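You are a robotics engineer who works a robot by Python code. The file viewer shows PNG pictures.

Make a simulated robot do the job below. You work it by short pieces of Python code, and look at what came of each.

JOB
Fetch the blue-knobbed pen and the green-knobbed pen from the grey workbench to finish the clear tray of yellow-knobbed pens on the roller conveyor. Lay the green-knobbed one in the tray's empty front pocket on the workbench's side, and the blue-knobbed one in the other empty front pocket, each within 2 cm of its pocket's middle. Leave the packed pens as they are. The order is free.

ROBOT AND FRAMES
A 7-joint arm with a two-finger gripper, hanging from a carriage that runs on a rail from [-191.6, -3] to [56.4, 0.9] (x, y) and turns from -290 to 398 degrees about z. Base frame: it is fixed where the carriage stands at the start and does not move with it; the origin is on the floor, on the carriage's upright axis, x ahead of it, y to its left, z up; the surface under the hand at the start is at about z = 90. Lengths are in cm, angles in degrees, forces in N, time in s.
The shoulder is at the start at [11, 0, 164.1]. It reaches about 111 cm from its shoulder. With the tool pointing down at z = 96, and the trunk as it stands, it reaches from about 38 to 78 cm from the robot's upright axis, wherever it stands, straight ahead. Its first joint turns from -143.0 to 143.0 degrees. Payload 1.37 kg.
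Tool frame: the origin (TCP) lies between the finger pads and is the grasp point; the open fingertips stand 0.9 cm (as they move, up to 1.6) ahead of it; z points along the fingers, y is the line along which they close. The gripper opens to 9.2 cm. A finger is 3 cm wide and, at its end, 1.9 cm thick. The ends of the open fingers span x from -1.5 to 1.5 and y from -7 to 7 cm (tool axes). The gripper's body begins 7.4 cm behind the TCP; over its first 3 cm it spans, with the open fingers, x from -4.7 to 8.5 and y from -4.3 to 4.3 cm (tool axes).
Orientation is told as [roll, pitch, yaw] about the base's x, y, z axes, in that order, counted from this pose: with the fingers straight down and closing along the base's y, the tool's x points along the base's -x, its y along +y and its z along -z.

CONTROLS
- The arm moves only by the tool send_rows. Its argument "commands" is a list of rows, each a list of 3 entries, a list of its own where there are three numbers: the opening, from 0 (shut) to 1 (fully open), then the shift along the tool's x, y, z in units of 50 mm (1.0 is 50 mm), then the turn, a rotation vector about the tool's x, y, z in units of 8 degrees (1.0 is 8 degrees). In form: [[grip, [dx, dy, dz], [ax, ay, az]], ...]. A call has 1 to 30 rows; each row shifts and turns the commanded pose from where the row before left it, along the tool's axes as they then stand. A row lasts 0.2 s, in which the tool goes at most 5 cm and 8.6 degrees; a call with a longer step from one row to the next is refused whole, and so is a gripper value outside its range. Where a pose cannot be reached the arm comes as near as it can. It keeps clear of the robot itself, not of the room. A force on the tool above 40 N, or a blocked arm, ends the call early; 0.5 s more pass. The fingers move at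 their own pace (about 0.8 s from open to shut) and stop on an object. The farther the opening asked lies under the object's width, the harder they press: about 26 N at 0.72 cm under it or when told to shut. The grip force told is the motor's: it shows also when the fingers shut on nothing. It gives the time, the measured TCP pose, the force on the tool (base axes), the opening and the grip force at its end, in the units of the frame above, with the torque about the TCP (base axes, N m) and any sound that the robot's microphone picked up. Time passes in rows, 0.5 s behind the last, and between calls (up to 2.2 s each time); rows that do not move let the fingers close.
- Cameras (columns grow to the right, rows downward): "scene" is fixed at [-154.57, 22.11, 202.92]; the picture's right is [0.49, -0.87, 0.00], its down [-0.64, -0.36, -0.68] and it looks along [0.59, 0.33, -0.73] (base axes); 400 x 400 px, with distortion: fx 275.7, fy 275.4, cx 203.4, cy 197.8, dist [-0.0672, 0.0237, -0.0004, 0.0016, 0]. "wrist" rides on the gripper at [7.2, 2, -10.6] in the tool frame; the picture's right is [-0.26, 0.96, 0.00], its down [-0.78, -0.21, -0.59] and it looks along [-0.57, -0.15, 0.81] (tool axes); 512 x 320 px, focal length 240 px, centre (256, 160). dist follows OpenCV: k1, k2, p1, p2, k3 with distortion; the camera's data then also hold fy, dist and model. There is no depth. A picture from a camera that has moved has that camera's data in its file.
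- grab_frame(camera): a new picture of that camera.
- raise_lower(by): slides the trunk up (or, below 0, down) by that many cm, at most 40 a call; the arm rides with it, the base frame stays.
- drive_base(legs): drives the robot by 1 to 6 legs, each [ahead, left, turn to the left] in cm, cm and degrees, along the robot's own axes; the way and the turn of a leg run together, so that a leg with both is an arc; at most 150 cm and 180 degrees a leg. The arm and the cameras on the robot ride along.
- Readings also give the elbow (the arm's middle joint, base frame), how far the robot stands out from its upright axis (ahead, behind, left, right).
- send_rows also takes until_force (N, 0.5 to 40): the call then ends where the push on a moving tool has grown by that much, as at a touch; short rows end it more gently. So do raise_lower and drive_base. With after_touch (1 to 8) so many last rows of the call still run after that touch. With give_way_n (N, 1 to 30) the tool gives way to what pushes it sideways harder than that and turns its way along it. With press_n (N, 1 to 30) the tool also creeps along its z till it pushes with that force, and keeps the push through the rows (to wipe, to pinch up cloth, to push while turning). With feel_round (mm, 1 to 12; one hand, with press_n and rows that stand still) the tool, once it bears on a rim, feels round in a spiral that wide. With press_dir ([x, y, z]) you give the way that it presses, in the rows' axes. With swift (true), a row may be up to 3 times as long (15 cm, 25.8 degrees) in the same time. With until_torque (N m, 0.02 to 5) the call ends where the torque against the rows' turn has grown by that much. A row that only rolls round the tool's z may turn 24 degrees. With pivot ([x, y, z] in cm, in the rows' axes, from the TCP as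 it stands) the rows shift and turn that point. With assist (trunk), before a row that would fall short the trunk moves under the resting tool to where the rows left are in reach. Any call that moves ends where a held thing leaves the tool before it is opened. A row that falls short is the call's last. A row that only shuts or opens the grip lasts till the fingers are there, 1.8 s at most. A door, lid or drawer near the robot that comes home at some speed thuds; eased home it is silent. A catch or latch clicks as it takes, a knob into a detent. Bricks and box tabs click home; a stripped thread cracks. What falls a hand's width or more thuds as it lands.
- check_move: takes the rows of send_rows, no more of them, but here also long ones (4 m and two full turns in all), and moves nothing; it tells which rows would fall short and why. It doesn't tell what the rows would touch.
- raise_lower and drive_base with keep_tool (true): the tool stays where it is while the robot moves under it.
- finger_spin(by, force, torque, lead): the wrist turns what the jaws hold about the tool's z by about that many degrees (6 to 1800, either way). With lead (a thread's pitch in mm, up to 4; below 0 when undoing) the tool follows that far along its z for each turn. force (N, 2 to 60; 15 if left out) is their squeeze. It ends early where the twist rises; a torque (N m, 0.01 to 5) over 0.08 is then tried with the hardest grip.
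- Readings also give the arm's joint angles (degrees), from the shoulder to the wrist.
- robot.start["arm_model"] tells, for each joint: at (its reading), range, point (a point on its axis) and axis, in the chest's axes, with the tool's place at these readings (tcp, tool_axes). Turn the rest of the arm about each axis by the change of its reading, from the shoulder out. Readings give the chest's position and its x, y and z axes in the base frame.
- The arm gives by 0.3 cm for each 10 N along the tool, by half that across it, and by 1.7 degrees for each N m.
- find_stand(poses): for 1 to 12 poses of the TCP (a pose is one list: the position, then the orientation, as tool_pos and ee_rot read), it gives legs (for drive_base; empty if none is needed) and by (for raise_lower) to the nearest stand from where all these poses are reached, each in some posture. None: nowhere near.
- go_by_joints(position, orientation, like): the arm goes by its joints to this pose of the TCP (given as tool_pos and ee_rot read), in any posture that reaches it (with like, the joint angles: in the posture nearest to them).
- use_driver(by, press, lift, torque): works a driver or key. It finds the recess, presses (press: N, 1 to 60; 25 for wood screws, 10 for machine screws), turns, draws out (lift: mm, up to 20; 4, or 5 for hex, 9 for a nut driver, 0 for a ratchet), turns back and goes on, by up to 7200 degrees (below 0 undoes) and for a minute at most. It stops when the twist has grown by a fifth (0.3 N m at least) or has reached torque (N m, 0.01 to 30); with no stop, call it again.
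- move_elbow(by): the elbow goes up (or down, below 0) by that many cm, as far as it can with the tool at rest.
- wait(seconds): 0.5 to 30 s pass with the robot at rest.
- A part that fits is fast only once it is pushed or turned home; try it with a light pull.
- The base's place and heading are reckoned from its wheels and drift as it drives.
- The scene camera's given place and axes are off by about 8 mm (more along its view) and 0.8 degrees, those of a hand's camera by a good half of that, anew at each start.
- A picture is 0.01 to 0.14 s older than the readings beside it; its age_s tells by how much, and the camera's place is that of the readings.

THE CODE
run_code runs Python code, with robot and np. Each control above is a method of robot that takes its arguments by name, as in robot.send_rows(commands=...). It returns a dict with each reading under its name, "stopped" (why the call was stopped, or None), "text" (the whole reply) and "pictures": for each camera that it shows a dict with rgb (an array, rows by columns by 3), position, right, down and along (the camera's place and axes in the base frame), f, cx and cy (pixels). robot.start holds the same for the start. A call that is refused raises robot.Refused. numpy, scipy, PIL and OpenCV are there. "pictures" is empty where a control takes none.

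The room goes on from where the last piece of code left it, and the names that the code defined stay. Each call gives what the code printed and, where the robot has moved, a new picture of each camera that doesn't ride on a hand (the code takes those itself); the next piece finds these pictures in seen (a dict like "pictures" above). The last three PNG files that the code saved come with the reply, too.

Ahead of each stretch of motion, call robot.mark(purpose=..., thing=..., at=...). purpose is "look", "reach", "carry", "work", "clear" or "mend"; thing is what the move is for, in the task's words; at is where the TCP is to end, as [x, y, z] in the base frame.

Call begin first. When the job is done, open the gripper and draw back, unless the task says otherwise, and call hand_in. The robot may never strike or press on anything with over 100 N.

Request:
begin()

```text
The code runs in /workdir/runs/start0.
clock: 0.0
tool_pos: [41.41, 52.12, 113.39]
ee_rot: [-0.1, 0.0, 0.0]
contact_force: [0.2, 0.3, -0.9]
torque: [0.02, -0.03, 0.0]
finger_gap: 9.16
finger_force: 0.0
joint angles: [-100.2, 15.3, 34.2, 14.4, 47.1, -39.3, 65.8]
elbow: [32.41, 31.51, 135.41]
trunk travel left (down, up): [-47.2, 10.9]
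robot x, y, heading: [0.15, -0.11, 0.1]
stands out: [47.6, 14.0, 59.2, 10.0]
chest position: [0.06, -0.05, 155.65]
chest axes: [[1.0, 0.0, 0.0], [0.0, 1.0, 0.0], [0.0, 0.0, 1.0]]
at 0 s; pictures: scene
```

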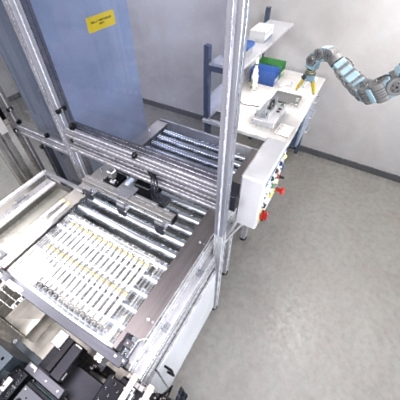

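```python
from PIL import Image
import cv2
s=robot.start
for k,v in s.items():
    if k!='pictures': print(k,v)
def P(r):
    return r['pictures']
w=robot.grab_frame(camera='wrist')
print(w['text'])
w0=w['pictures']['wrist']
sc=robot.grab_frame(camera='scene')['pictures']['scene']
print({k:v for k,v in w0.items() if k!='rgb'})
print({k:v for k,v in sc.items() if k!='rgb'})
def save(p,name,scale=2,box=None):
    im=Image.fromarray(np.asarray(p['rgb'] if isinstance(p,dict) else p).astype(np.uint8))
    if box: im=im.crop(box)
    im=im.resize((int(im.width*scale),int(im.height*scale)),Image.BICUBIC)
    im.save(name)
save(w0,'w0.png',2.5); save(sc,'sc.png',3)
```

```text
stopped None
text clock: 0.0
tool_pos: [41.41, 52.12, 113.39]
ee_rot: [-0.1, 0.0, 0.0]
contact_force: [0.2, 0.3, -0.9]
torque: [0.02, -0.03, 0.0]
finger_gap: 9.16
finger_force: 0.0
joint angles: [-100.2, 15.3, 34.2, 14.4, 47.1, -39.3, 65.8]
elbow: [32.41, 31.51, 135.41]
trunk travel left (down, up): [-47.2, 10.9]
robot x, y, heading: [0.15, -0.11, 0.1]
stands out: [47.6, 14.0, 59.2, 10.0]
chest position: [0.06, -0.05, 155.65]
chest axes: [[1.0, 0.0, 0.0], [0.0, 1.0, 0.0], [0.0, 0.0, 1.0]]
clock 0.0
tool_pos [41.41, 52.12, 113.39]
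ee_rot [-0.1, 0.0, 0.0]
contact_force [0.2, 0.3, -0.9]
torque [0.02, -0.03, 0.0]
finger_gap 9.16
finger_force 0.0
joint angles [-100.2, 15.3, 34.2, 14.4, 47.1, -39.3, 65.8]
elbow [32.41, 31.51, 135.41]
trunk travel left (down, up) [-47.2, 10.9]
robot x, y, heading [0.15, -0.11, 0.1]
stands out [47.6, 14.0, 59.2, 10.0]
chest position [0.06, -0.05, 155.65]
chest axes [[1.0, 0.0, 0.0], [0.0, 1.0, 0.0], [0.0, 0.0, 1.0]]
arm_model {'at': [-100.21, 15.33, 34.24, 14.39, 47.11, -39.34, 65.81], 'range': [[-141.0, 141.0], [-24.0, 37.0], [-36.0, 36.0], [-17.0, 37.0], [-164.0, 164.0], [-39.0, 39.0], [-172.0, 172.0]], 'point': [[11.0, 0.0, 8.5], [10.06, 5.2, -12.44], [12.25, 14.69, -21.09], [32.24, 31.63, -20.36], [34.7, 37.12, -17.16], [41.42, 52.06, -20.9], [41.42, 52.07, -26.9]], 'axis': [[0.0, 0.0, -1.0], [2.9525, 0.5318, 0.0], [0.2463, -1.3675, -1.4385], [1.9183, -2.3741, 2.5853], [0.362, 0.8048, 0.4704], [2.7362, -1.2302, -0.0009], [0.0, 0.0007, -1.0]], 'slides': [False, False, False, False, False, False, False], 'tcp': [41.42, 52.08, -42.19], 'tool_axes': [[-1.0, 0.0004, 0.0], [0.0004, 1.0, 0.0007], [0.0, 0.0007, -1.0]]}
taken
{'position': array([ 34.36,  53.93, 124.  ]), 'right': array([0.2628, 0.9649, 0.001 ]), 'down': array([ 0.7795, -0.2129,  0.5891]), 'along': array([ 0.5686, -0.154 , -0.808 ]), 'f': 239.5, 'cx': 256.0, 'cy': 160.0, 'age_s': 0.015}
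{'position': array([-154.57,   22.11,  202.92]), 'right': array([ 0.4912, -0.8711,  0.    ]), 'down': array([-0.6372, -0.3593, -0.6818]), 'along': array([ 0.5939,  0.3349, -0.7316]), 'f': 275.7, 'cx': 203.4, 'cy': 197.8, 'fy': 275.4, 'dist': array([-0.0672,  0.0237, -0.0004,  0.0016,  0.    ]), 'model': 'radial', 'age_s': 0.017}
at 0 s; pictures: w0.png, sc.png
```

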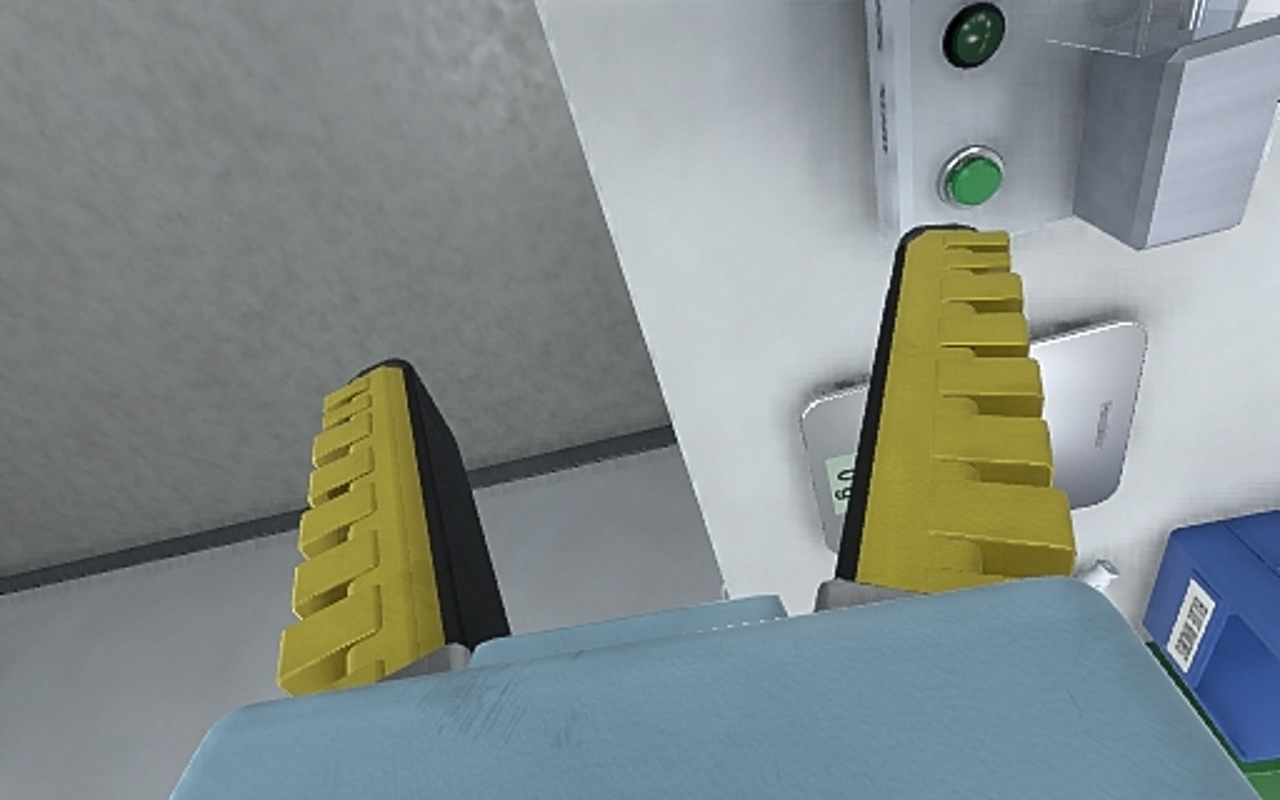

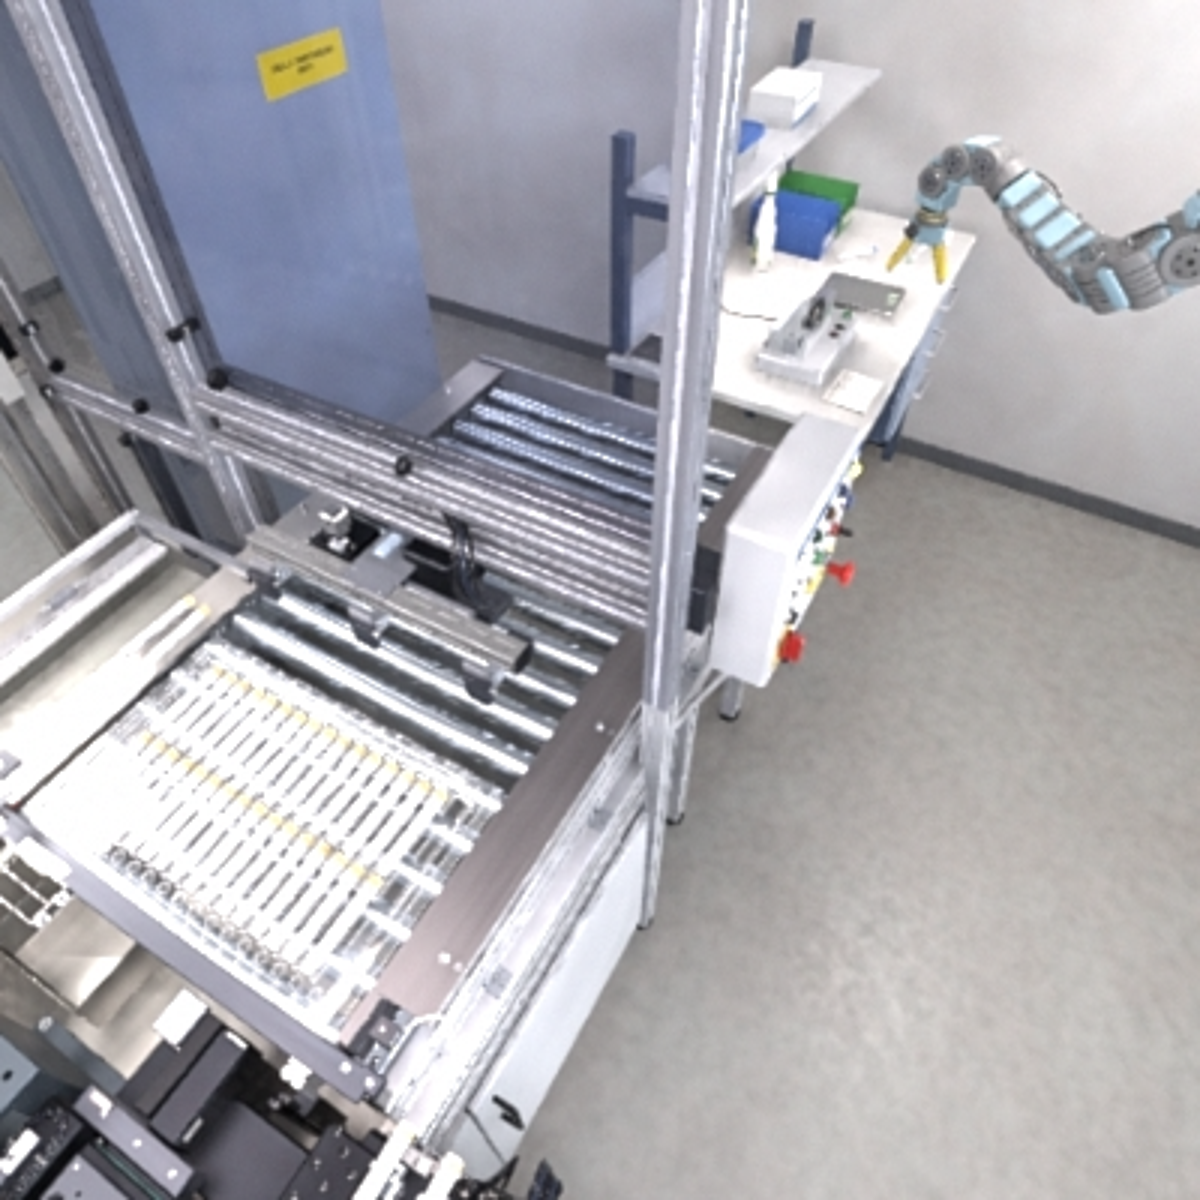

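```python
frames=[robot.grab_frame(camera='scene')['pictures']['scene']['rgb'].astype(float) for i in range(8)]
sca=np.mean(frames,0)
save(sca,'a.png',10,(230,45,340,155)); save(sca,'b.png',6,(0,190,200,380))
def ray(p,u,v):
    fx=p['f'];fy=p.get('fy',fx)
    if 'dist' in p:
        K=np.array([[fx,0,p['cx']],[0,fy,p['cy']],[0,0,1]])
        x,y=cv2.undistortPoints(np.array([[[u,v]]],float),K,np.array(p['dist']))[0,0]
    else:
        x=(u-p['cx'])/fx;y=(v-p['cy'])/fy
    d=np.array(p['right'])*x+np.array(p['down'])*y+np.array(p['along'])
    return np.array(p['position'],float),d/np.linalg.norm(d)
def onz(p,u,v,z):
    o,d=ray(p,u,v);return o+d*(z-o[2])/d[2]
def proj(p,X):
    d=np.array(X,float)-p['position'];x=d@p['right'];y=d@p['down'];z=d@p['along']
    x/=z;y/=z
    if 'dist' in p:
        k1,k2,p1,p2,k3=p['dist'];r=x*x+y*y;f=1+k1*r+k2*r*r+k3*r**3
        x,y=x*f+2*p1*x*y+p2*(r+2*x*x),y*f+p1*(r+2*y*y)+2*p2*x*y
    return np.array([p['f']*x+p['cx'],p.get('fy',p['f'])*y+p['cy']])
for n,(u,v) in dict(pen=(860,253),corner=(975,237),corner2=(860,425),pad=(855,390),scale=(865,293),dev=(800,370)).items():
    print(n,onz(sc,u/3,v/3,90))
for n,(u,v) in dict(pen=(1100,573),c=(725,590),e=(540,0),btn=(975,180)).items():
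    print(n,onz(w0,u/2.5,v/2.5,90))
```

```text
pen [101.06342508  77.35338271  90.        ]
corner [132.30509684  48.62012478  90.        ]
corner2 [12.2621969  49.55339362 90.        ]
pad [25.85723911 55.09713992 90.        ]
scale [76.14907111 68.09146647 90.        ]
dev [27.62297992 70.00684898 90.        ]
pen [87.50538835 81.99309022 90.        ]
c [81.08258699 49.29864133 90.        ]
e [34.47195433 49.03753547 90.        ]
btn [48.61300828 69.34071711 90.        ]
at 0 s; pictures: a.png, b.png
```

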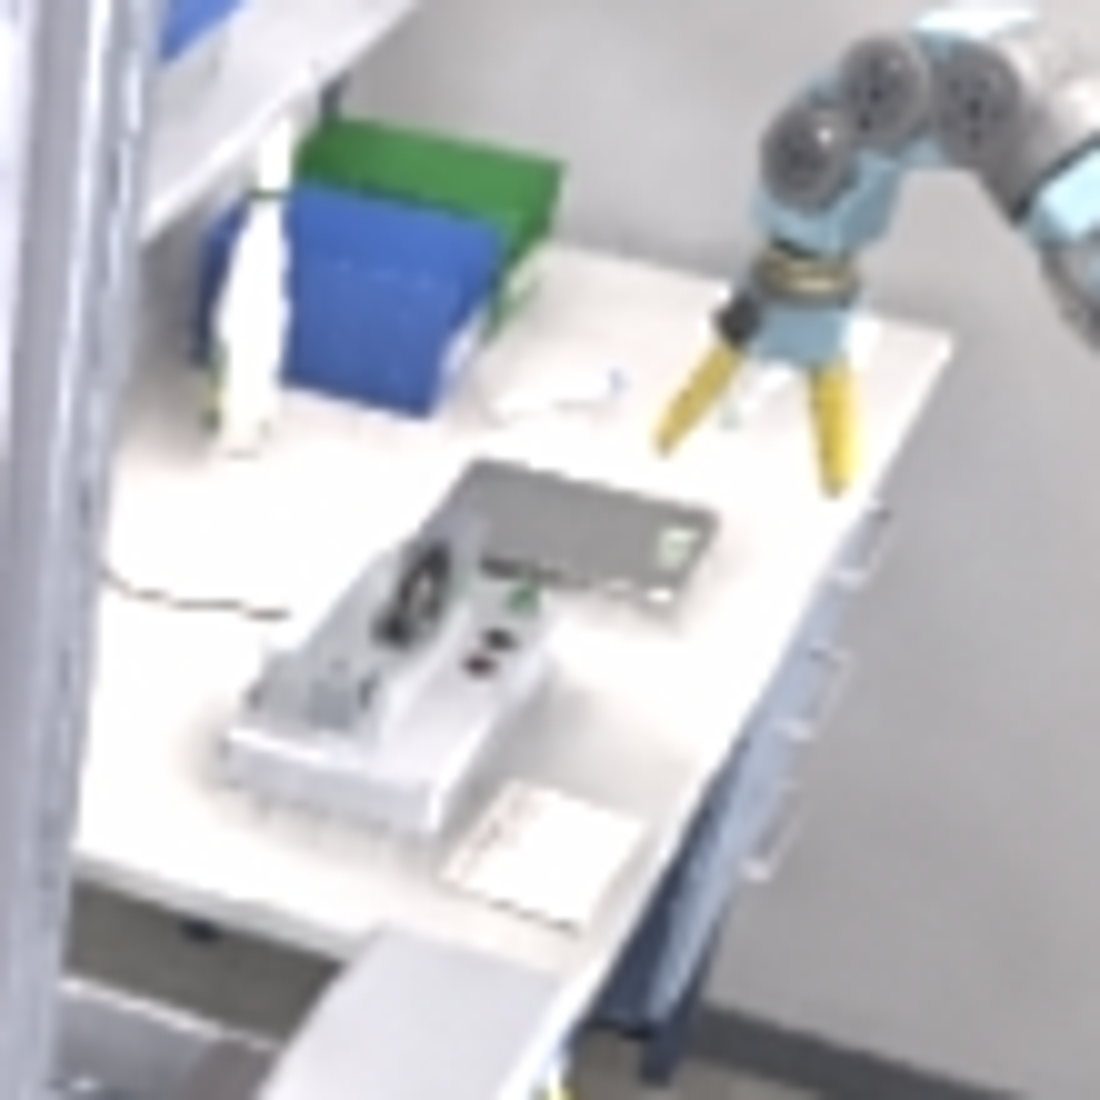

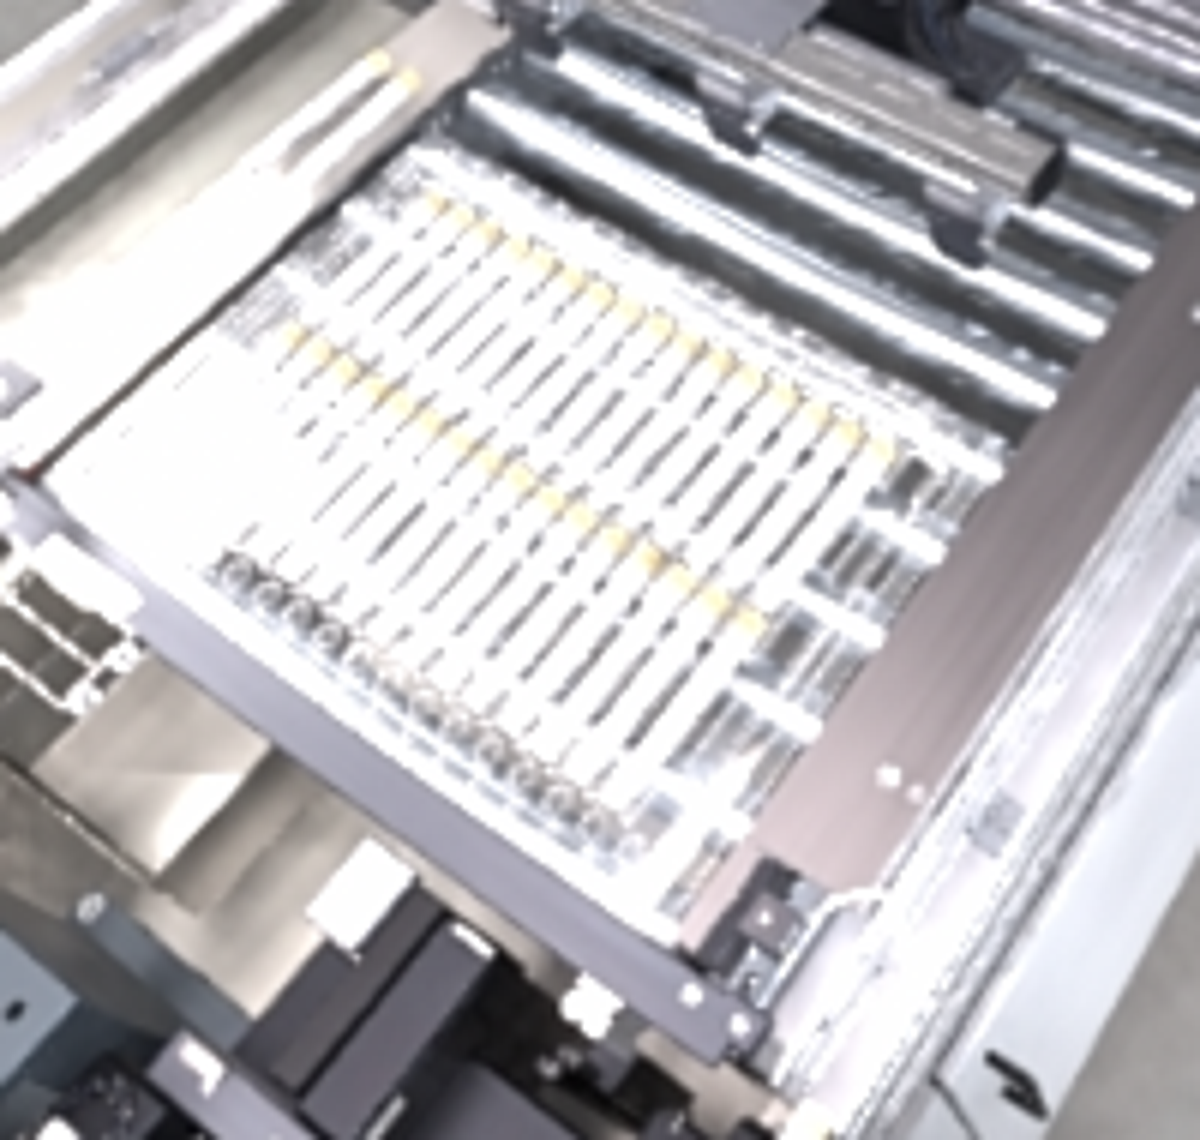

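```python
np.set_printoptions(precision=2,suppress=True)
for n,(u,v) in dict(blueknob=(618,380),bluetip=(495,410),greenknob=(730,415),greenend=(790,370)).items():
    print(n,onz(sc,230+u/10-.5,45+v/10-.5,91))
print('foot',onz(sc,647/3,925/3,0),onz(sc,676/3,820/3,0),onz(sc,730/3,715/3,0),onz(sc,888/3,458/3,0))
for z in (80,85,90,95,100,105):
    print(z,[onz(sc,u/6-.5,190+v/6-.5,z)[:2] for u,v in [(880,447),(750,622),(620,800),(435,203),(290,333),(690,940),(1010,460)]], onz(sc,655/3,710/3,z))
print(proj(sc,s['tool_pos']),proj(sc,s['elbow']))
save(sca,'a.png',7,(190,110,320,320))
g=np.clip((sca-200)/55,0,1)**2*255
save(g,'b.png',20,(270,70,325,100))
```

```text
blueknob [104.89  74.29  91.  ]
bluetip [92.75 82.23 91.  ]
greenknob [103.04  63.18  91.  ]
greenend [115.62  60.82  91.  ]
foot [-82.66  52.33   0.  ] [-53.64  58.8    0.  ] [-15.3   60.01   0.  ] [129.08  54.74   0.  ]
80 [array([-108.41,   81.08]), array([-125.8 ,   80.56]), array([-141.17,   79.98]), array([-108.94,  133.85]), array([-126.  ,  134.09]), array([-145.84,   69.24]), array([-104.01,   70.95])] [-75.82  57.28  80.  ]
85 [array([-110.29,   78.68]), array([-126.97,   78.19]), array([-141.71,   77.62]), array([-110.79,  129.3 ]), array([-127.16,  129.54]), array([-146.19,   67.32]), array([-106.06,   68.96])] [-79.02  55.85  85.  ]
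90 [array([-112.17,   76.28]), array([-128.14,   75.81]), array([-142.26,   75.27]), array([-112.65,  124.76]), array([-128.32,  124.98]), array([-146.55,   65.4 ]), array([-108.12,   66.97])] [-82.22  54.42  90.  ]
95 [array([-114.05,   73.88]), array([-129.31,   73.43]), array([-142.8 ,   72.92]), array([-114.5 ,  120.21]), array([-129.49,  120.43]), array([-146.9 ,   63.49]), array([-110.18,   64.99])] [-85.43  52.99  95.  ]
100 [array([-115.92,   71.48]), array([-130.48,   71.05]), array([-143.35,   70.56]), array([-116.36,  115.67]), array([-130.65,  115.87]), array([-147.26,   61.57]), array([-112.23,   63.  ])] [-88.63  51.56 100.  ]
105 [array([-117.8 ,   69.09]), array([-131.65,   68.68]), array([-143.89,   68.21]), array([-118.22,  111.12]), array([-131.81,  111.32]), array([-147.61,   59.65]), array([-114.29,   61.01])] [-91.83  50.13 105.  ]
[302.66  92.39] [341.11  72.16]
at 0 s; pictures: a.png, b.png
```

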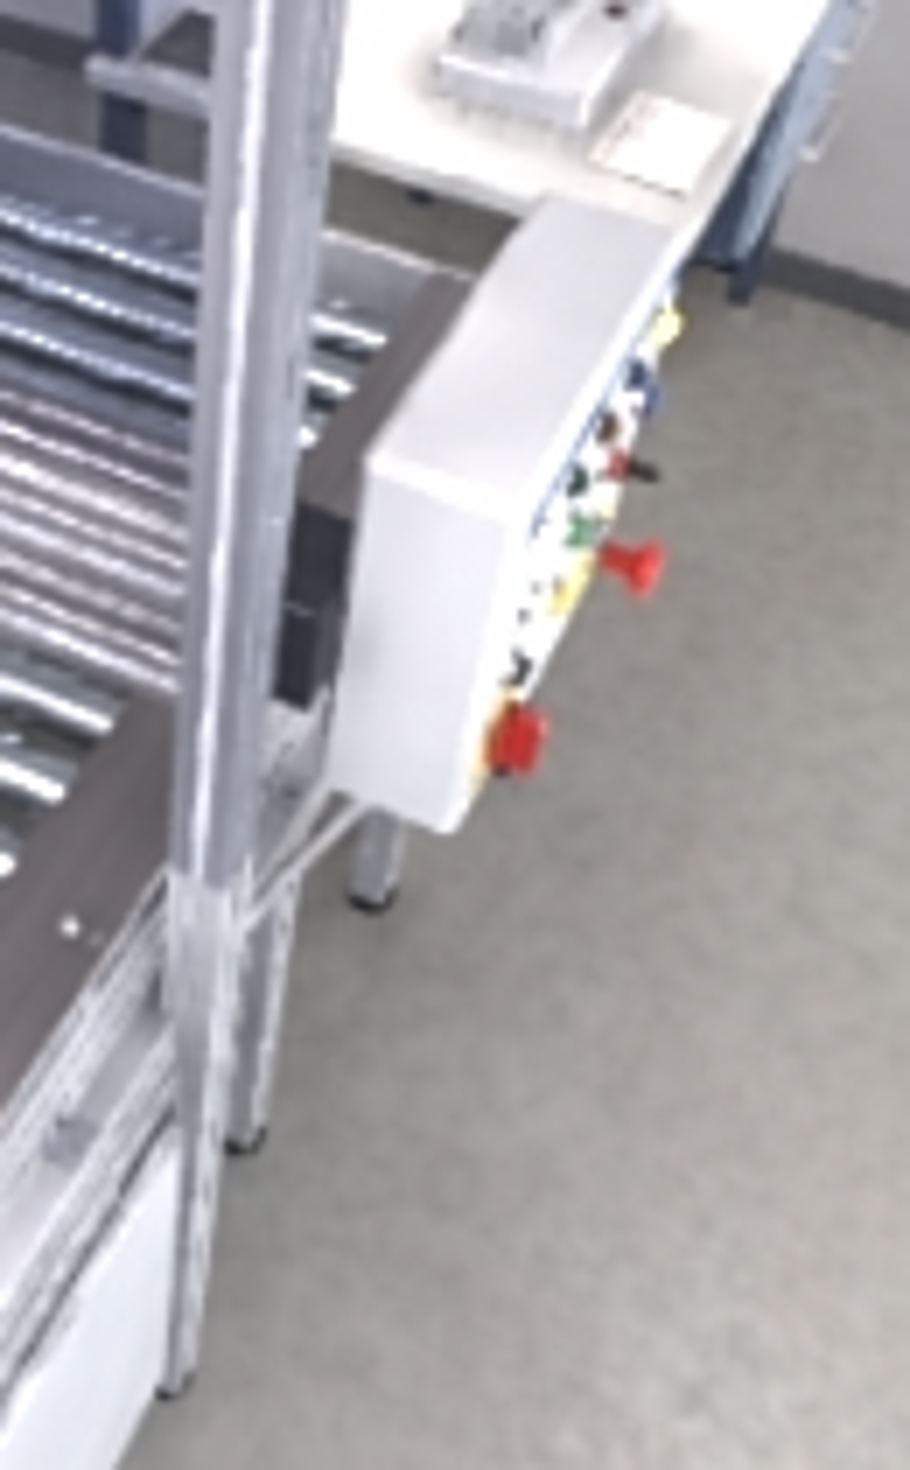

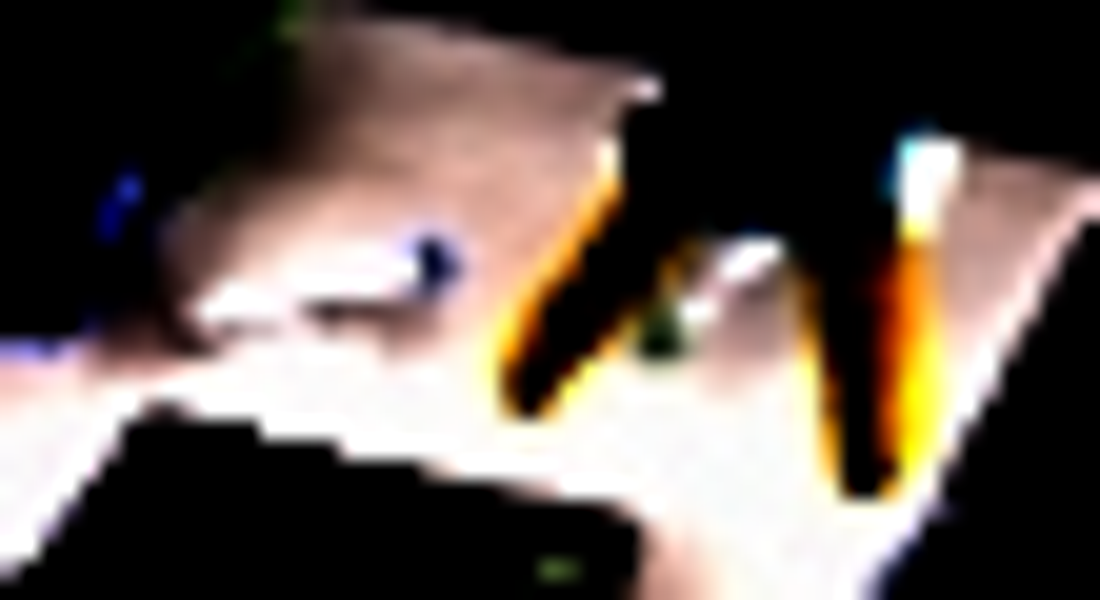

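```python
print('wall',onz(sc,1000/3,480/3,0),onz(sc,1199/3,545/3,0),onz(sc,399,399,0),onz(sc,399,300,0))
def fs(poses):
    try:
        r=robot.find_stand(poses=poses);print(poses,'->',r['text'])
        return r
    except robot.Refused as e: print('ref',e)
fs([[97,78,91,0,0,-33],[97,78,108,0,0,-33]])
fs([[109,62,91,0,0,-11],[109,62,108,0,0,-11]])
fs([[109,62,91,0,0,169],[109,62,108,0,0,169]])
fs([[-135,74,88,0,0,0],[-135,74,108,0,0,0]])
fs([[-118,74,88,0,0,0],[-118,74,108,0,0,0]])
fs([[-118,74,88,0,0,180],[-118,74,108,0,0,180]])
r=robot.check_move(commands=[[1,[0,4,0],[0,0,0]]]);print(r)
```

```text
wall [137.62  12.24   0.  ] [136.58 -60.16   0.  ] [-78.41 -72.57   0.  ] [ -9.74 -67.99   0.  ]
[[97, 78, 91, 0, 0, -33], [97, 78, 108, 0, 0, -33]] -> legs: None
by: None
[[109, 62, 91, 0, 0, -11], [109, 62, 108, 0, 0, -11]] -> legs: [[56.09, 0.87, 0.0], [0.0, 0.0, 30.0]]
by: -30.0
[[109, 62, 91, 0, 0, 169], [109, 62, 108, 0, 0, 169]] -> legs: [[56.09, 0.87, 0.0], [0.0, 0.0, 30.0]]
by: -30.0
[[-135, 74, 88, 0, 0, 0], [-135, 74, 108, 0, 0, 0]] -> legs: [[-121.49, -1.89, 0.0], [0.0, 0.0, 60.0]]
by: -30.0
[[-118, 74, 88, 0, 0, 0], [-118, 74, 108, 0, 0, 0]] -> legs: [[-106.49, -1.66, 0.0], [0.0, 0.0, 60.0]]
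by: -30.0
[[-118, 74, 88, 0, 0, 180], [-118, 74, 108, 0, 0, 180]] -> legs: [[-106.49, -1.66, 0.0], [0.0, 0.0, 60.0]]
by: -30.0
{'stopped': None, 'text': "would fall short: row 1 (row 1: the arm can't take that pose from this posture; short by 6.8 cm and 0.0 degrees; no clear posture reaches the last pose from here; it does with the tool turned by [30.0, 0.0, 0.0] degrees about the base axes; with assist the robot looks for a place from which the rows are in reach)", 'would fall short': "row 1 (row 1: the arm can't take that pose from this posture; short by 6.8 cm and 0.0 degrees; no clear posture reaches the last pose from here; it does with the tool turned by [30.0, 0.0, 0.0] degrees about the base axes; with assist the robot looks for a place from which the rows are in reach)", 'pictures': {}}
at 0 s; pictures: scene
```

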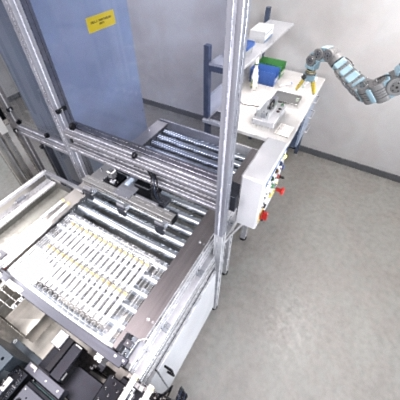

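```python
from scipy.spatial.transform import Rotation as Rot
from scipy.optimize import least_squares
am=s['arm_model']
def rv(a,deg): return Rot.from_rotvec(np.array(a,float)*np.radians(deg)).as_matrix()
def Rx(d):
    c,s_=np.cos(np.radians(d)),np.sin(np.radians(d));return np.array([[1,0,0],[0,c,-s_],[0,s_,c]])
def Ry(d):
    c,s_=np.cos(np.radians(d)),np.sin(np.radians(d));return np.array([[c,0,s_],[0,1,0],[-s_,0,c]])
def Rz(d):
    c,s_=np.cos(np.radians(d)),np.sin(np.radians(d));return np.array([[c,-s_,0],[s_,c,0],[0,0,1]])
Rtool=np.eye(3)
def fk(q,a=6.82,L=6,c=6):
    p=np.array([11,0,8.5]);R=Rz(-q[0]);pts=[p]
    def go(l):
        nonlocal p
        p=p-R[:,2]*l;pts.append(p)
    go(8.5)
    for i in range(3): R=R@Ry(-q[1]);go(a)
    for i in range(2): R=R@Rx(-q[2]);go(a)
    for i in range(4): R=R@Ry(-q[3]);go(a)
    R=R@Rz(-q[4]);go(L)
    for i in range(3): R=R@Ry(-q[5]);go(c)
    R=R@Rz(-q[6]);go(15.29)
    return p,R@Rtool,np.array(pts)
p,R,pts=fk(am['at']);print(pts);print(R)
```

```text
[[ 11.     0.     8.5 ]
 [ 11.     0.     0.  ]
 [ 10.68   1.77  -6.58]
 [ 10.06   5.2  -12.44]
 [  9.19  10.02 -17.18]
 [ 12.25  14.7  -21.1 ]
 [ 18.18  17.59 -22.84]
 [ 23.71  21.55 -23.3 ]
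 [ 28.5   26.34 -22.46]
 [ 32.24  31.64 -20.38]
 [ 34.71  37.13 -17.17]
 [ 36.89  41.96 -14.35]
 [ 39.3   47.32 -15.52]
 [ 40.86  50.8  -20.16]
 [ 40.86  50.8  -26.16]
 [ 40.86  50.81 -41.45]]
[[ 1.  0.  0.]
 [-0.  1. -0.]
 [-0.  0.  1.]]
at 0 s; pictures: none, as the robot has not moved
```

```python
lo=np.array(am['range'])[:,0];hi=np.array(am['range'])[:,1]
def fk(q,a=6.82):
    p=np.array([11,0,8.5]);R=Rz(-q[0]);pts=[p]
    def go(l):
        nonlocal p
        p=p-R[:,2]*l;pts.append(p)
    go(8.5)
    M=Ry(-q[1])
    for i in range(3): R=R@M;go(a)
    M=Rx(-q[2])
    for i in range(2): R=R@M;go(a)
    M=Ry(-q[3])
    for i in range(4): R=R@M;go(a)
    R=R@Rz(-q[4]);go(6.06)
    M=Ry(-q[5])
    for l in (a,a,6): R=R@M;go(l)
    R=R@Rz(-q[6]);go(15.29)
    return p,R,np.array(pts)
print(fk(am['at'])[0],am['tcp'])
def E(rpy): return Rot.from_euler('xyz',rpy,degrees=True).as_matrix()
def ik(p,R,q0,w=1e-3):
    q0=np.clip(np.array(q0,float),lo+1e-3,hi-1e-3);W=np.array([1,3,2,4,1,3,1])
    def f(q):
        pp,RR,_=fk(q);return np.r_[pp-p,30*Rot.from_matrix(RR@R.T).as_rotvec(),w*W*(q-q0)]
    r=least_squares(f,q0,bounds=(lo,hi),max_nfev=60)
    return r.x,np.linalg.norm(r.fun[:6])
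seeds=[[0,25,0,5,0,-30,0],[-40,15,34,14,47,-38,0],[0,35,0,-10,0,-20,0],[-40,33,34,-10,0,-25,0],[0,0,0,28,0,-38,0]]
for dz in (15,20,25,30,35,40,45,50,55):
    ok=[r_ for r_ in range(40,76,2) if any(ik(np.array([11+r_,0,-dz]),np.eye(3),q)[1]<.1 for q in seeds)]
    print(dz,ok[:1],ok[-1:])
def onx(p,u,v,x):
    o,d=ray(p,u,v);return o+d*(x-o[0])/d[0]
def ony(p,u,v,y):
    o,d=ray(p,u,v);return o+d*(y-o[1])/d[1]
for x in (-85,-78):
    print(x,[onx(sc,190+u/7,110+v/7,x) for u,v in [(370,460),(510,520),(450,830),(330,790)]],onx(sc,190+545/7,110+740/7,x+6),onx(sc,190+660/7,110+565/7,x+30))
print([ony(sc,190+u/7,110+v/7,38) for u,v in [(690,235)]])
print([onx(sc,u/3,v/3,-82) for u,v in [(643,700),(672,710),(680,10),(745,10)]])
```

```text
[ 41.42  52.07 -42.22] [41.42, 52.08, -42.19]
15 [70] [70]
20 [62] [72]
25 [64] [72]
30 [64] [72]
35 [64] [72]
40 [62] [72]
45 [56] [70]
50 [40] [70]
55 [40] [68]
-85 [array([-85.  ,  45.35, 137.1 ]), array([-85.  ,  37.74, 136.52]), array([-85.  ,  37.25, 111.27]), array([-85.  ,  44.92, 110.27])] [-79.    34.25 115.05] [-55.    33.65 108.77]
-78 [array([-78.  ,  47.68, 130.48]), array([-78.  ,  39.31, 129.84]), array([-78.  ,  38.78, 102.05]), array([-78.  ,  47.22, 100.95])] [-72.    35.37 106.91] [-48.    34.46 102.15]
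[array([-51.96,  38.  , 132.83])]
[array([-82.  ,  56.81,  90.91]), array([-82.  ,  51.5 ,  91.76]), array([-82.  ,  56.51, 187.32]), array([-82.  ,  50.82, 187.89])]
at 0 s; pictures: none, as the robot has not moved
```

```python
for x in (110,120,130): print('shelf',onx(sc,880/3,72/3,x))
def height(p,b,t,z0):
    B=onz(p,*b,z0);o,d=ray(p,*t);k=((B-o)[:2]@d[:2])/(d[:2]@d[:2]);return B,o+k*d
def tri(*rs):
    A=np.zeros((3,3));b=np.zeros(3)
    for o,d in rs:
        M=np.eye(3)-np.outer(d,d);A+=M;b+=M@o
    X=np.linalg.solve(A,b);return X,[round(float(np.linalg.norm(np.cross(X-o,d))),2) for o,d in rs]
print('btn',tri(ray(w0,975/2.5,180/2.5),ray(sc,230+52.5-.5,45+59.7-.5)))
print('pillar',height(w0,(1075/2.5,215/2.5),(1143/2.5,248/2.5),95))
print('bin',height(sc,(230+42.5,45+41),(230+48,45+23),90), onz(w0,1172/2.5,530/2.5,90))
print('bottle',height(sc,(230+24,45+45),(230+27,45+12),90))
print('guard',height(sc,(230+38,45+74),(230+39.5,45+66),95))
save(sca,'a.png',9,(195,0,325,130))
```

```text
shelf [110.    84.56 137.59]
shelf [120.    86.92 135.12]
shelf [130.    89.28 132.65]
btn (array([44.88, 65.38, 98.96]), [0.09, 0.09])
pillar (array([49.56, 71.89, 95.  ]), array([49.42, 72.02, 99.65]))
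bin (array([90.85, 87.62, 90.  ]), array([ 91.33,  85.77, 106.69])) [82.98 86.82 90.  ]
bottle (array([74.57, 99.3 , 90.  ]), array([ 74.19, 100.4 , 118.58]))
guard (array([25.67, 69.1 , 95.  ]), array([ 25.67,  69.1 , 101.54]))
at 0 s; pictures: a.png
```

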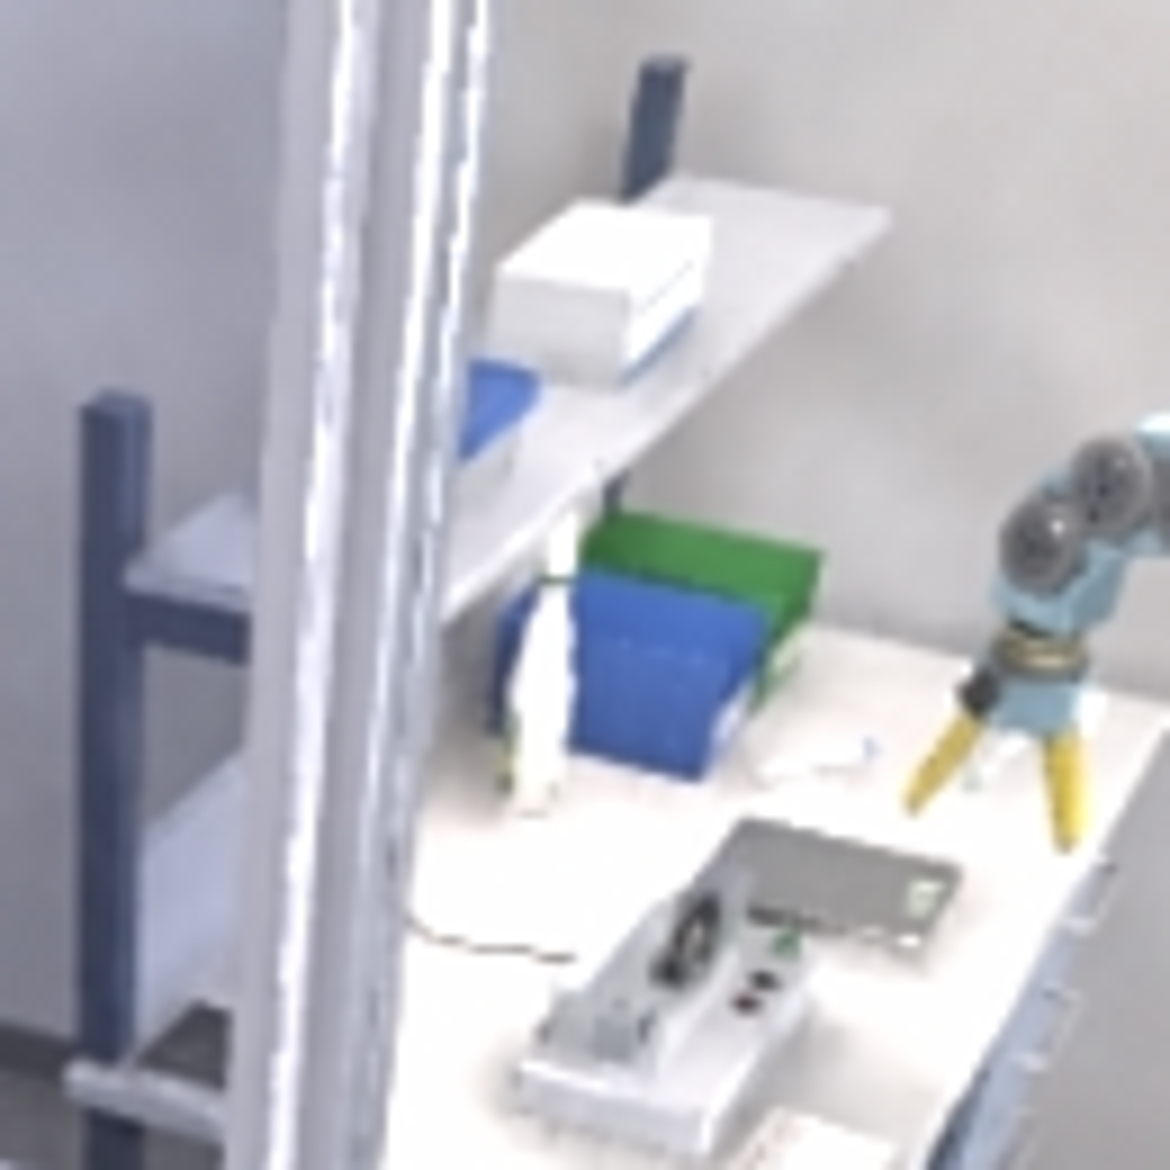

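```python
def leg(dx,heading,turn):
    d=np.array([dx,dx*3.9/248,0]);h=np.radians(turn)/2
    k=h/np.sin(h) if abs(h)>1e-6 else 1
    v=Rz(-(heading+turn/2))@d*k
    return [round(float(v[0]),2),round(float(v[1]),2),float(turn)]
robot.mark(purpose='reach',thing='blue-knobbed pen',at=[49,67,113.4])
st=robot.drive_base(legs=[leg(59,0.1,45)])
print(st['text'])
def wp(n=4):
    ps=[robot.grab_frame(camera='wrist')['pictures']['wrist'] for i in range(n)]
    p=dict(ps[-1]);p['rgb']=np.mean([q['rgb'].astype(float) for q in ps],0);return p
w1=wp();save(w1,'w.png',2.5)
```

```text
clock: 3.5
tool_pos: [49.08, 67.05, 113.44]
ee_rot: [0.0, 0.0, 44.6]
contact_force: [0.0, -0.8, 1.1]
torque: [0.02, 0.0, 0.02]
finger_gap: 9.16
finger_force: 0.0
joint angles: [-100.2, 15.3, 34.2, 14.4, 47.1, -39.3, 65.8]
elbow: [56.9, 45.84, 135.19]
trunk travel left (down, up): [-47.3, 10.8]
robot x, y, heading: [55.98, 0.51, 44.5]
stands out: [47.6, 14.0, 59.2, 10.0]
chest position: [56.05, 0.92, 155.57]
chest axes: [[0.7121, 0.7021, 0.0001], [-0.7021, 0.7121, 0.0001], [0.0, -0.0001, 1.0]]
cut short: leg 1
at 3 s; pictures: scene, w.png
```

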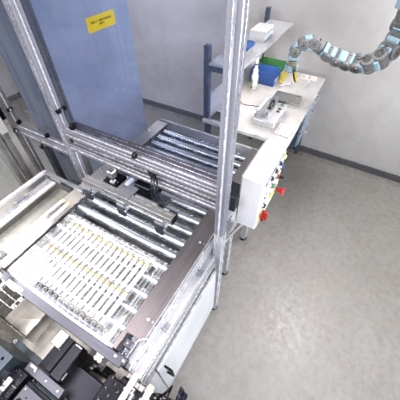

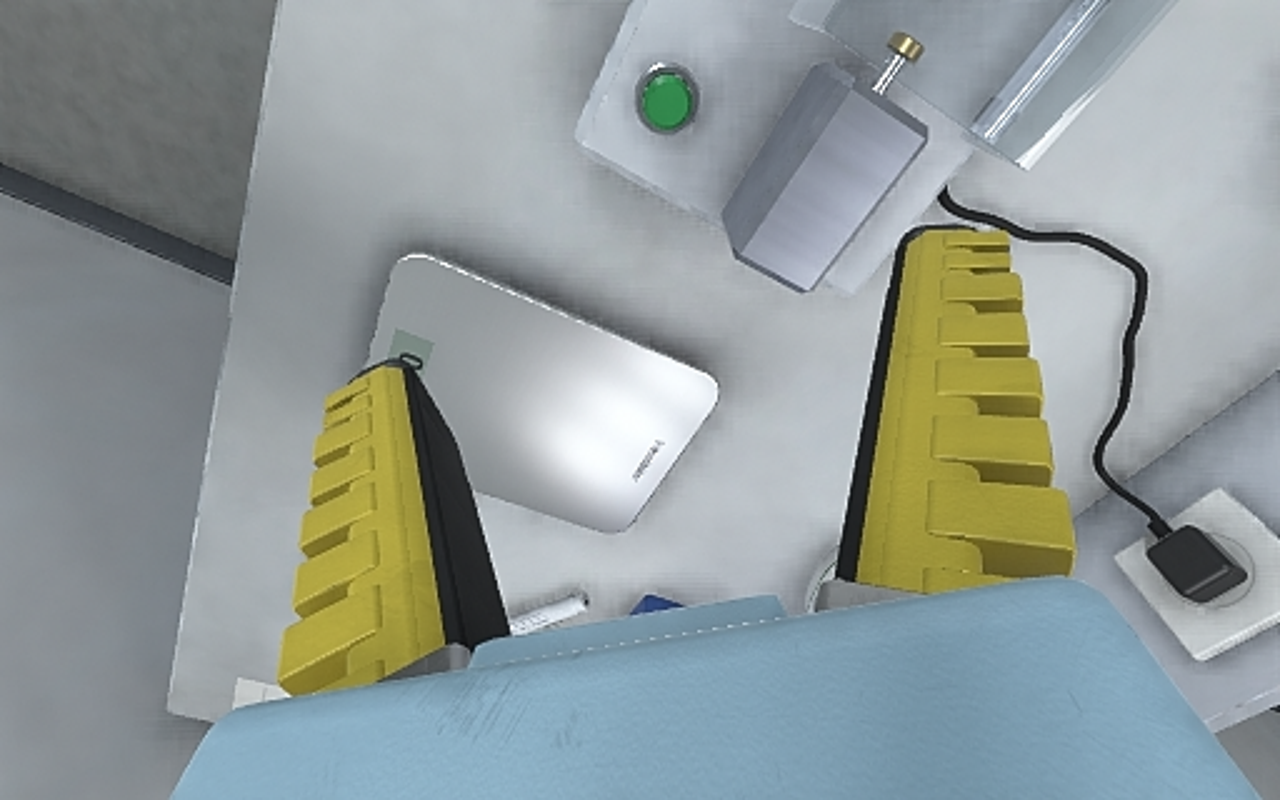

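```python
print('tip',onz(w1,585/2.5,603/2.5,91),onz(w1,510/2.5,627/2.5,91),onz(w0,1105/2.5,568/2.5,91),tri(ray(w1,585/2.5,603/2.5),ray(w0,1105/2.5,568/2.5)))
print('bin',onz(w1,648/2.5,595/2.5,90),tri(ray(w1,648/2.5,595/2.5),ray(w0,1172/2.5,530/2.5)))
print('corner',onz(w1,168/2.5,712/2.5,90),onz(w1,280/2.5,0,90),'wall',onz(w1,0,165/2.5,0),onz(w1,232/2.5,262/2.5,0))
def sp(n=6):
    ps=[robot.grab_frame(camera='scene')['pictures']['scene'] for i in range(n)]
    p=dict(ps[-1]);p['rgb']=np.mean([q['rgb'].astype(float) for q in ps],0);return p
s1=sp();save(s1,'a.png',14,(255,50,335,110))
T0=np.diag([-1.,1,-1])
def pose(st): return np.array(st['tool_pos'],float),E(st['ee_rot'])
def rows_from(p0,R0,poses,grips):
    out=[];p=np.array(p0,float);R=R0@T0
    for (pp,RR),g in zip(poses,grips):
        Rn=RR@T0
        d=R.T@(np.array(pp)-p)/5;w=np.degrees(Rot.from_matrix(R.T@Rn).as_rotvec())/8
        out.append([float(g),[float(x) for x in d],[float(x) for x in w]]);p=np.array(pp,float);R=Rn
    return out
from scipy.special import comb
def path(p0,R0,ctrl,R1,n,ease=0.5,rot=(0,1)):
    C=np.array([p0]+list(ctrl),float);m=len(C)-1
    tt=np.linspace(0,1,400);B=sum(comb(m,i)*np.outer(tt**i*(1-tt)**(m-i),C[i]) for i in range(m+1))
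    S=np.r_[0,np.cumsum(np.linalg.norm(np.diff(B,axis=0),axis=1))];S=S/max(S[-1],1e-9)
    w=Rot.from_matrix(R1@R0.T).as_rotvec();out=[]
    for k in range(1,n+1):
        t=k/n;u=(1-ease)*t+ease*(3*t*t-2*t**3)
        v=np.clip((u-rot[0])/(rot[1]-rot[0]),0,1)
        out.append((np.array([np.interp(u,S,B[:,j]) for j in range(3)]),Rot.from_rotvec(w*v).as_matrix()@R0))
    return out
def chest(st): return np.array(st['chest position'],float),np.array(st['chest axes'],float).T
def sim(st,poses,c=None,A=None,q=None):
    c0,A0=chest(st);c=c0 if c is None else c;A=A0 if A is None else A
    q=st['joint angles'] if q is None else q
    for p,R in poses:
        q,e=ik(A.T@(p-c),A.T@R,q);print(p,q.round(0),round(e,2))
    return q
p0,R0=pose(st)
ps=path(p0,R0,[[72,76,113],[93,76,110]],E([9,0,-33]),14)
q=sim(st,ps)
rows=rows_from(p0,R0,ps,np.linspace(1,.6,14));print(robot.check_move(commands=rows)['text'])
```

```text
tip [85.9 82.  91. ] [92.72 77.48 91.  ] [85.33 81.46 91.  ] (array([88.54, 83.17, 88.95]), [0.04, 0.04])
bin [83.27 87.1  90.  ] (array([84.53, 87.85, 88.93]), [0.02, 0.02])
corner [128.7  50.3  90. ] [52.12 49.22 90.  ] wall [133.41 -31.85   0.  ] [132.66  11.31   0.  ]
[ 50.9   67.75 113.4 ] [-100.   15.   35.   14.   47.  -39.   66.] 0.0
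[ 53.28  68.62 113.34] [-98.  16.  35.  14.  46. -39.  68.] 0.0
[ 56.15  69.61 113.24] [-96.  16.  35.  13.  44. -38.  69.] 0.0
[ 59.41  70.66 113.11] [-93.  16.  34.  13.  42. -38.  71.] 0.0
[ 62.98  71.7  112.93] [-90.  17.  33.  12.  39. -37.  72.] 0.0
[ 66.77  72.7  112.7 ] [-86.  18.  32.  11.  35. -36.  74.] 0.0
[ 70.68  73.59 112.42] [-81.  19.  31.  11.  31. -36.  76.] 0.0
[ 74.62  74.35 112.1 ] [-76.  20.  29.  10.  27. -35.  78.] 0.0
[ 78.48  74.96 111.75] [-70.  21.  26.   9.  23. -34.  80.] 0.0
[ 82.16  75.42 111.36] [-64.  22.  24.   8.  19. -33.  83.] 0.0
[ 85.55  75.72 110.98] [-59.  23.  21.   7.  15. -32.  86.] 0.0
[ 88.56  75.9  110.6 ] [-53.  23.  19.   7.  12. -31.  89.] 0.0
[ 91.07  75.98 110.27] [-47.  24.  16.   6.   9. -30.  92.] 0.0
[ 93.  76. 110.] [-43.  25.  14.   5.   7. -29.  94.] 0.0
every row is in reach
at 3 s; pictures: scene, a.png
```

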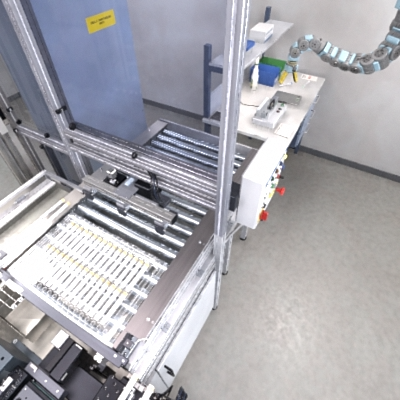

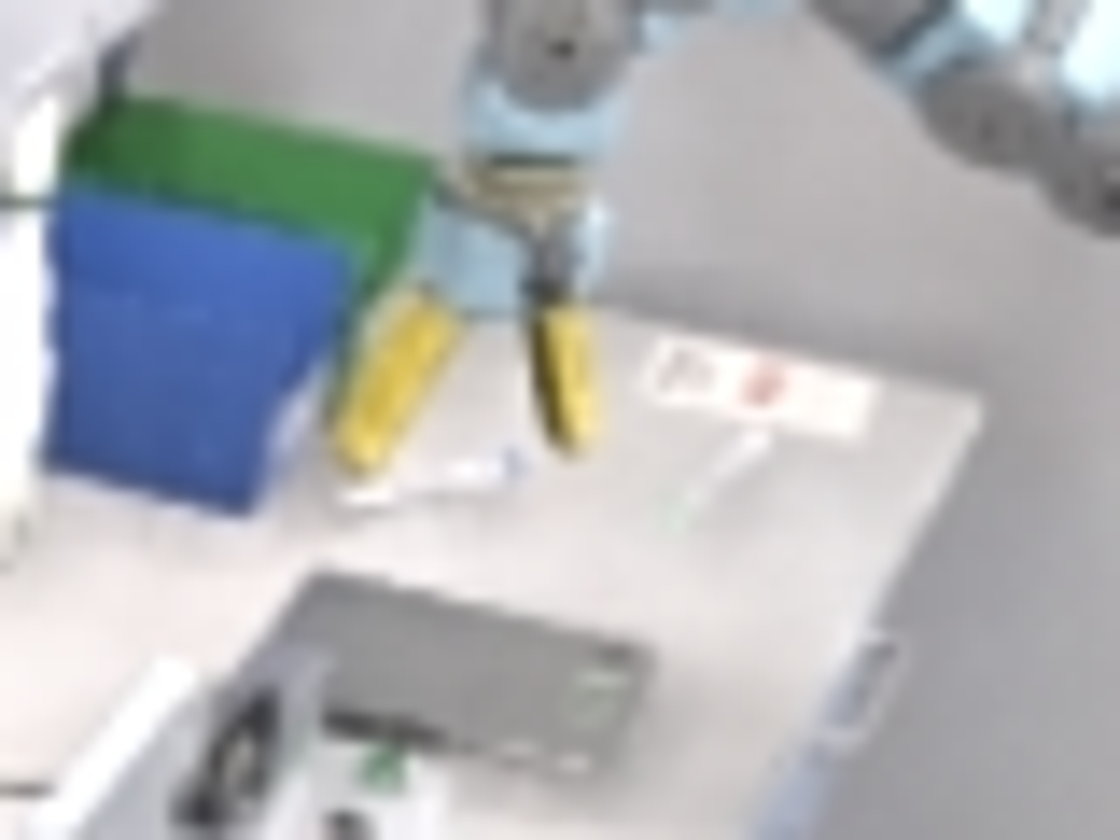

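```python
ps=path(p0,R0,[[72,75,114],[92,76.5,112]],E([9,0,-33]),14)
rows=rows_from(p0,R0,ps,np.linspace(1,.55,14));c=robot.check_move(commands=rows)['text'];print(c)
if 'every row' in c:
    robot.mark(purpose='reach',thing='blue-knobbed pen',at=[92,76.5,112])
    st=robot.send_rows(commands=rows);print(st['text'])
    w2=wp();save(w2,'w.png',2.5)
```

```text
every row is in reach
clock: 7.2
tool_pos: [91.75, 76.49, 111.81]
ee_rot: [9.1, -0.1, -32.9]
contact_force: [-0.7, 0.2, 0.1]
torque: [0.0, -0.01, 0.02]
finger_gap: 5.11
finger_force: 2.0
joint angles: [-50.1, 27.4, 17.7, 1.4, 4.0, -26.7, 92.4]
elbow: [78.32, 53.93, 141.87]
joints allow a turn about the tool's z of: [80.0, -280.0]
trunk travel left (down, up): [-47.3, 10.8]
robot x, y, heading: [56.02, 0.51, 44.5]
stands out: [83.2, 14.0, 38.4, 10.9]
chest position: [56.09, 0.92, 155.55]
chest axes: [[0.712, 0.7022, 0.0], [-0.7022, 0.712, 0.0001], [0.0001, 0.0, 1.0]]
at 7 s; pictures: scene, w.png
```

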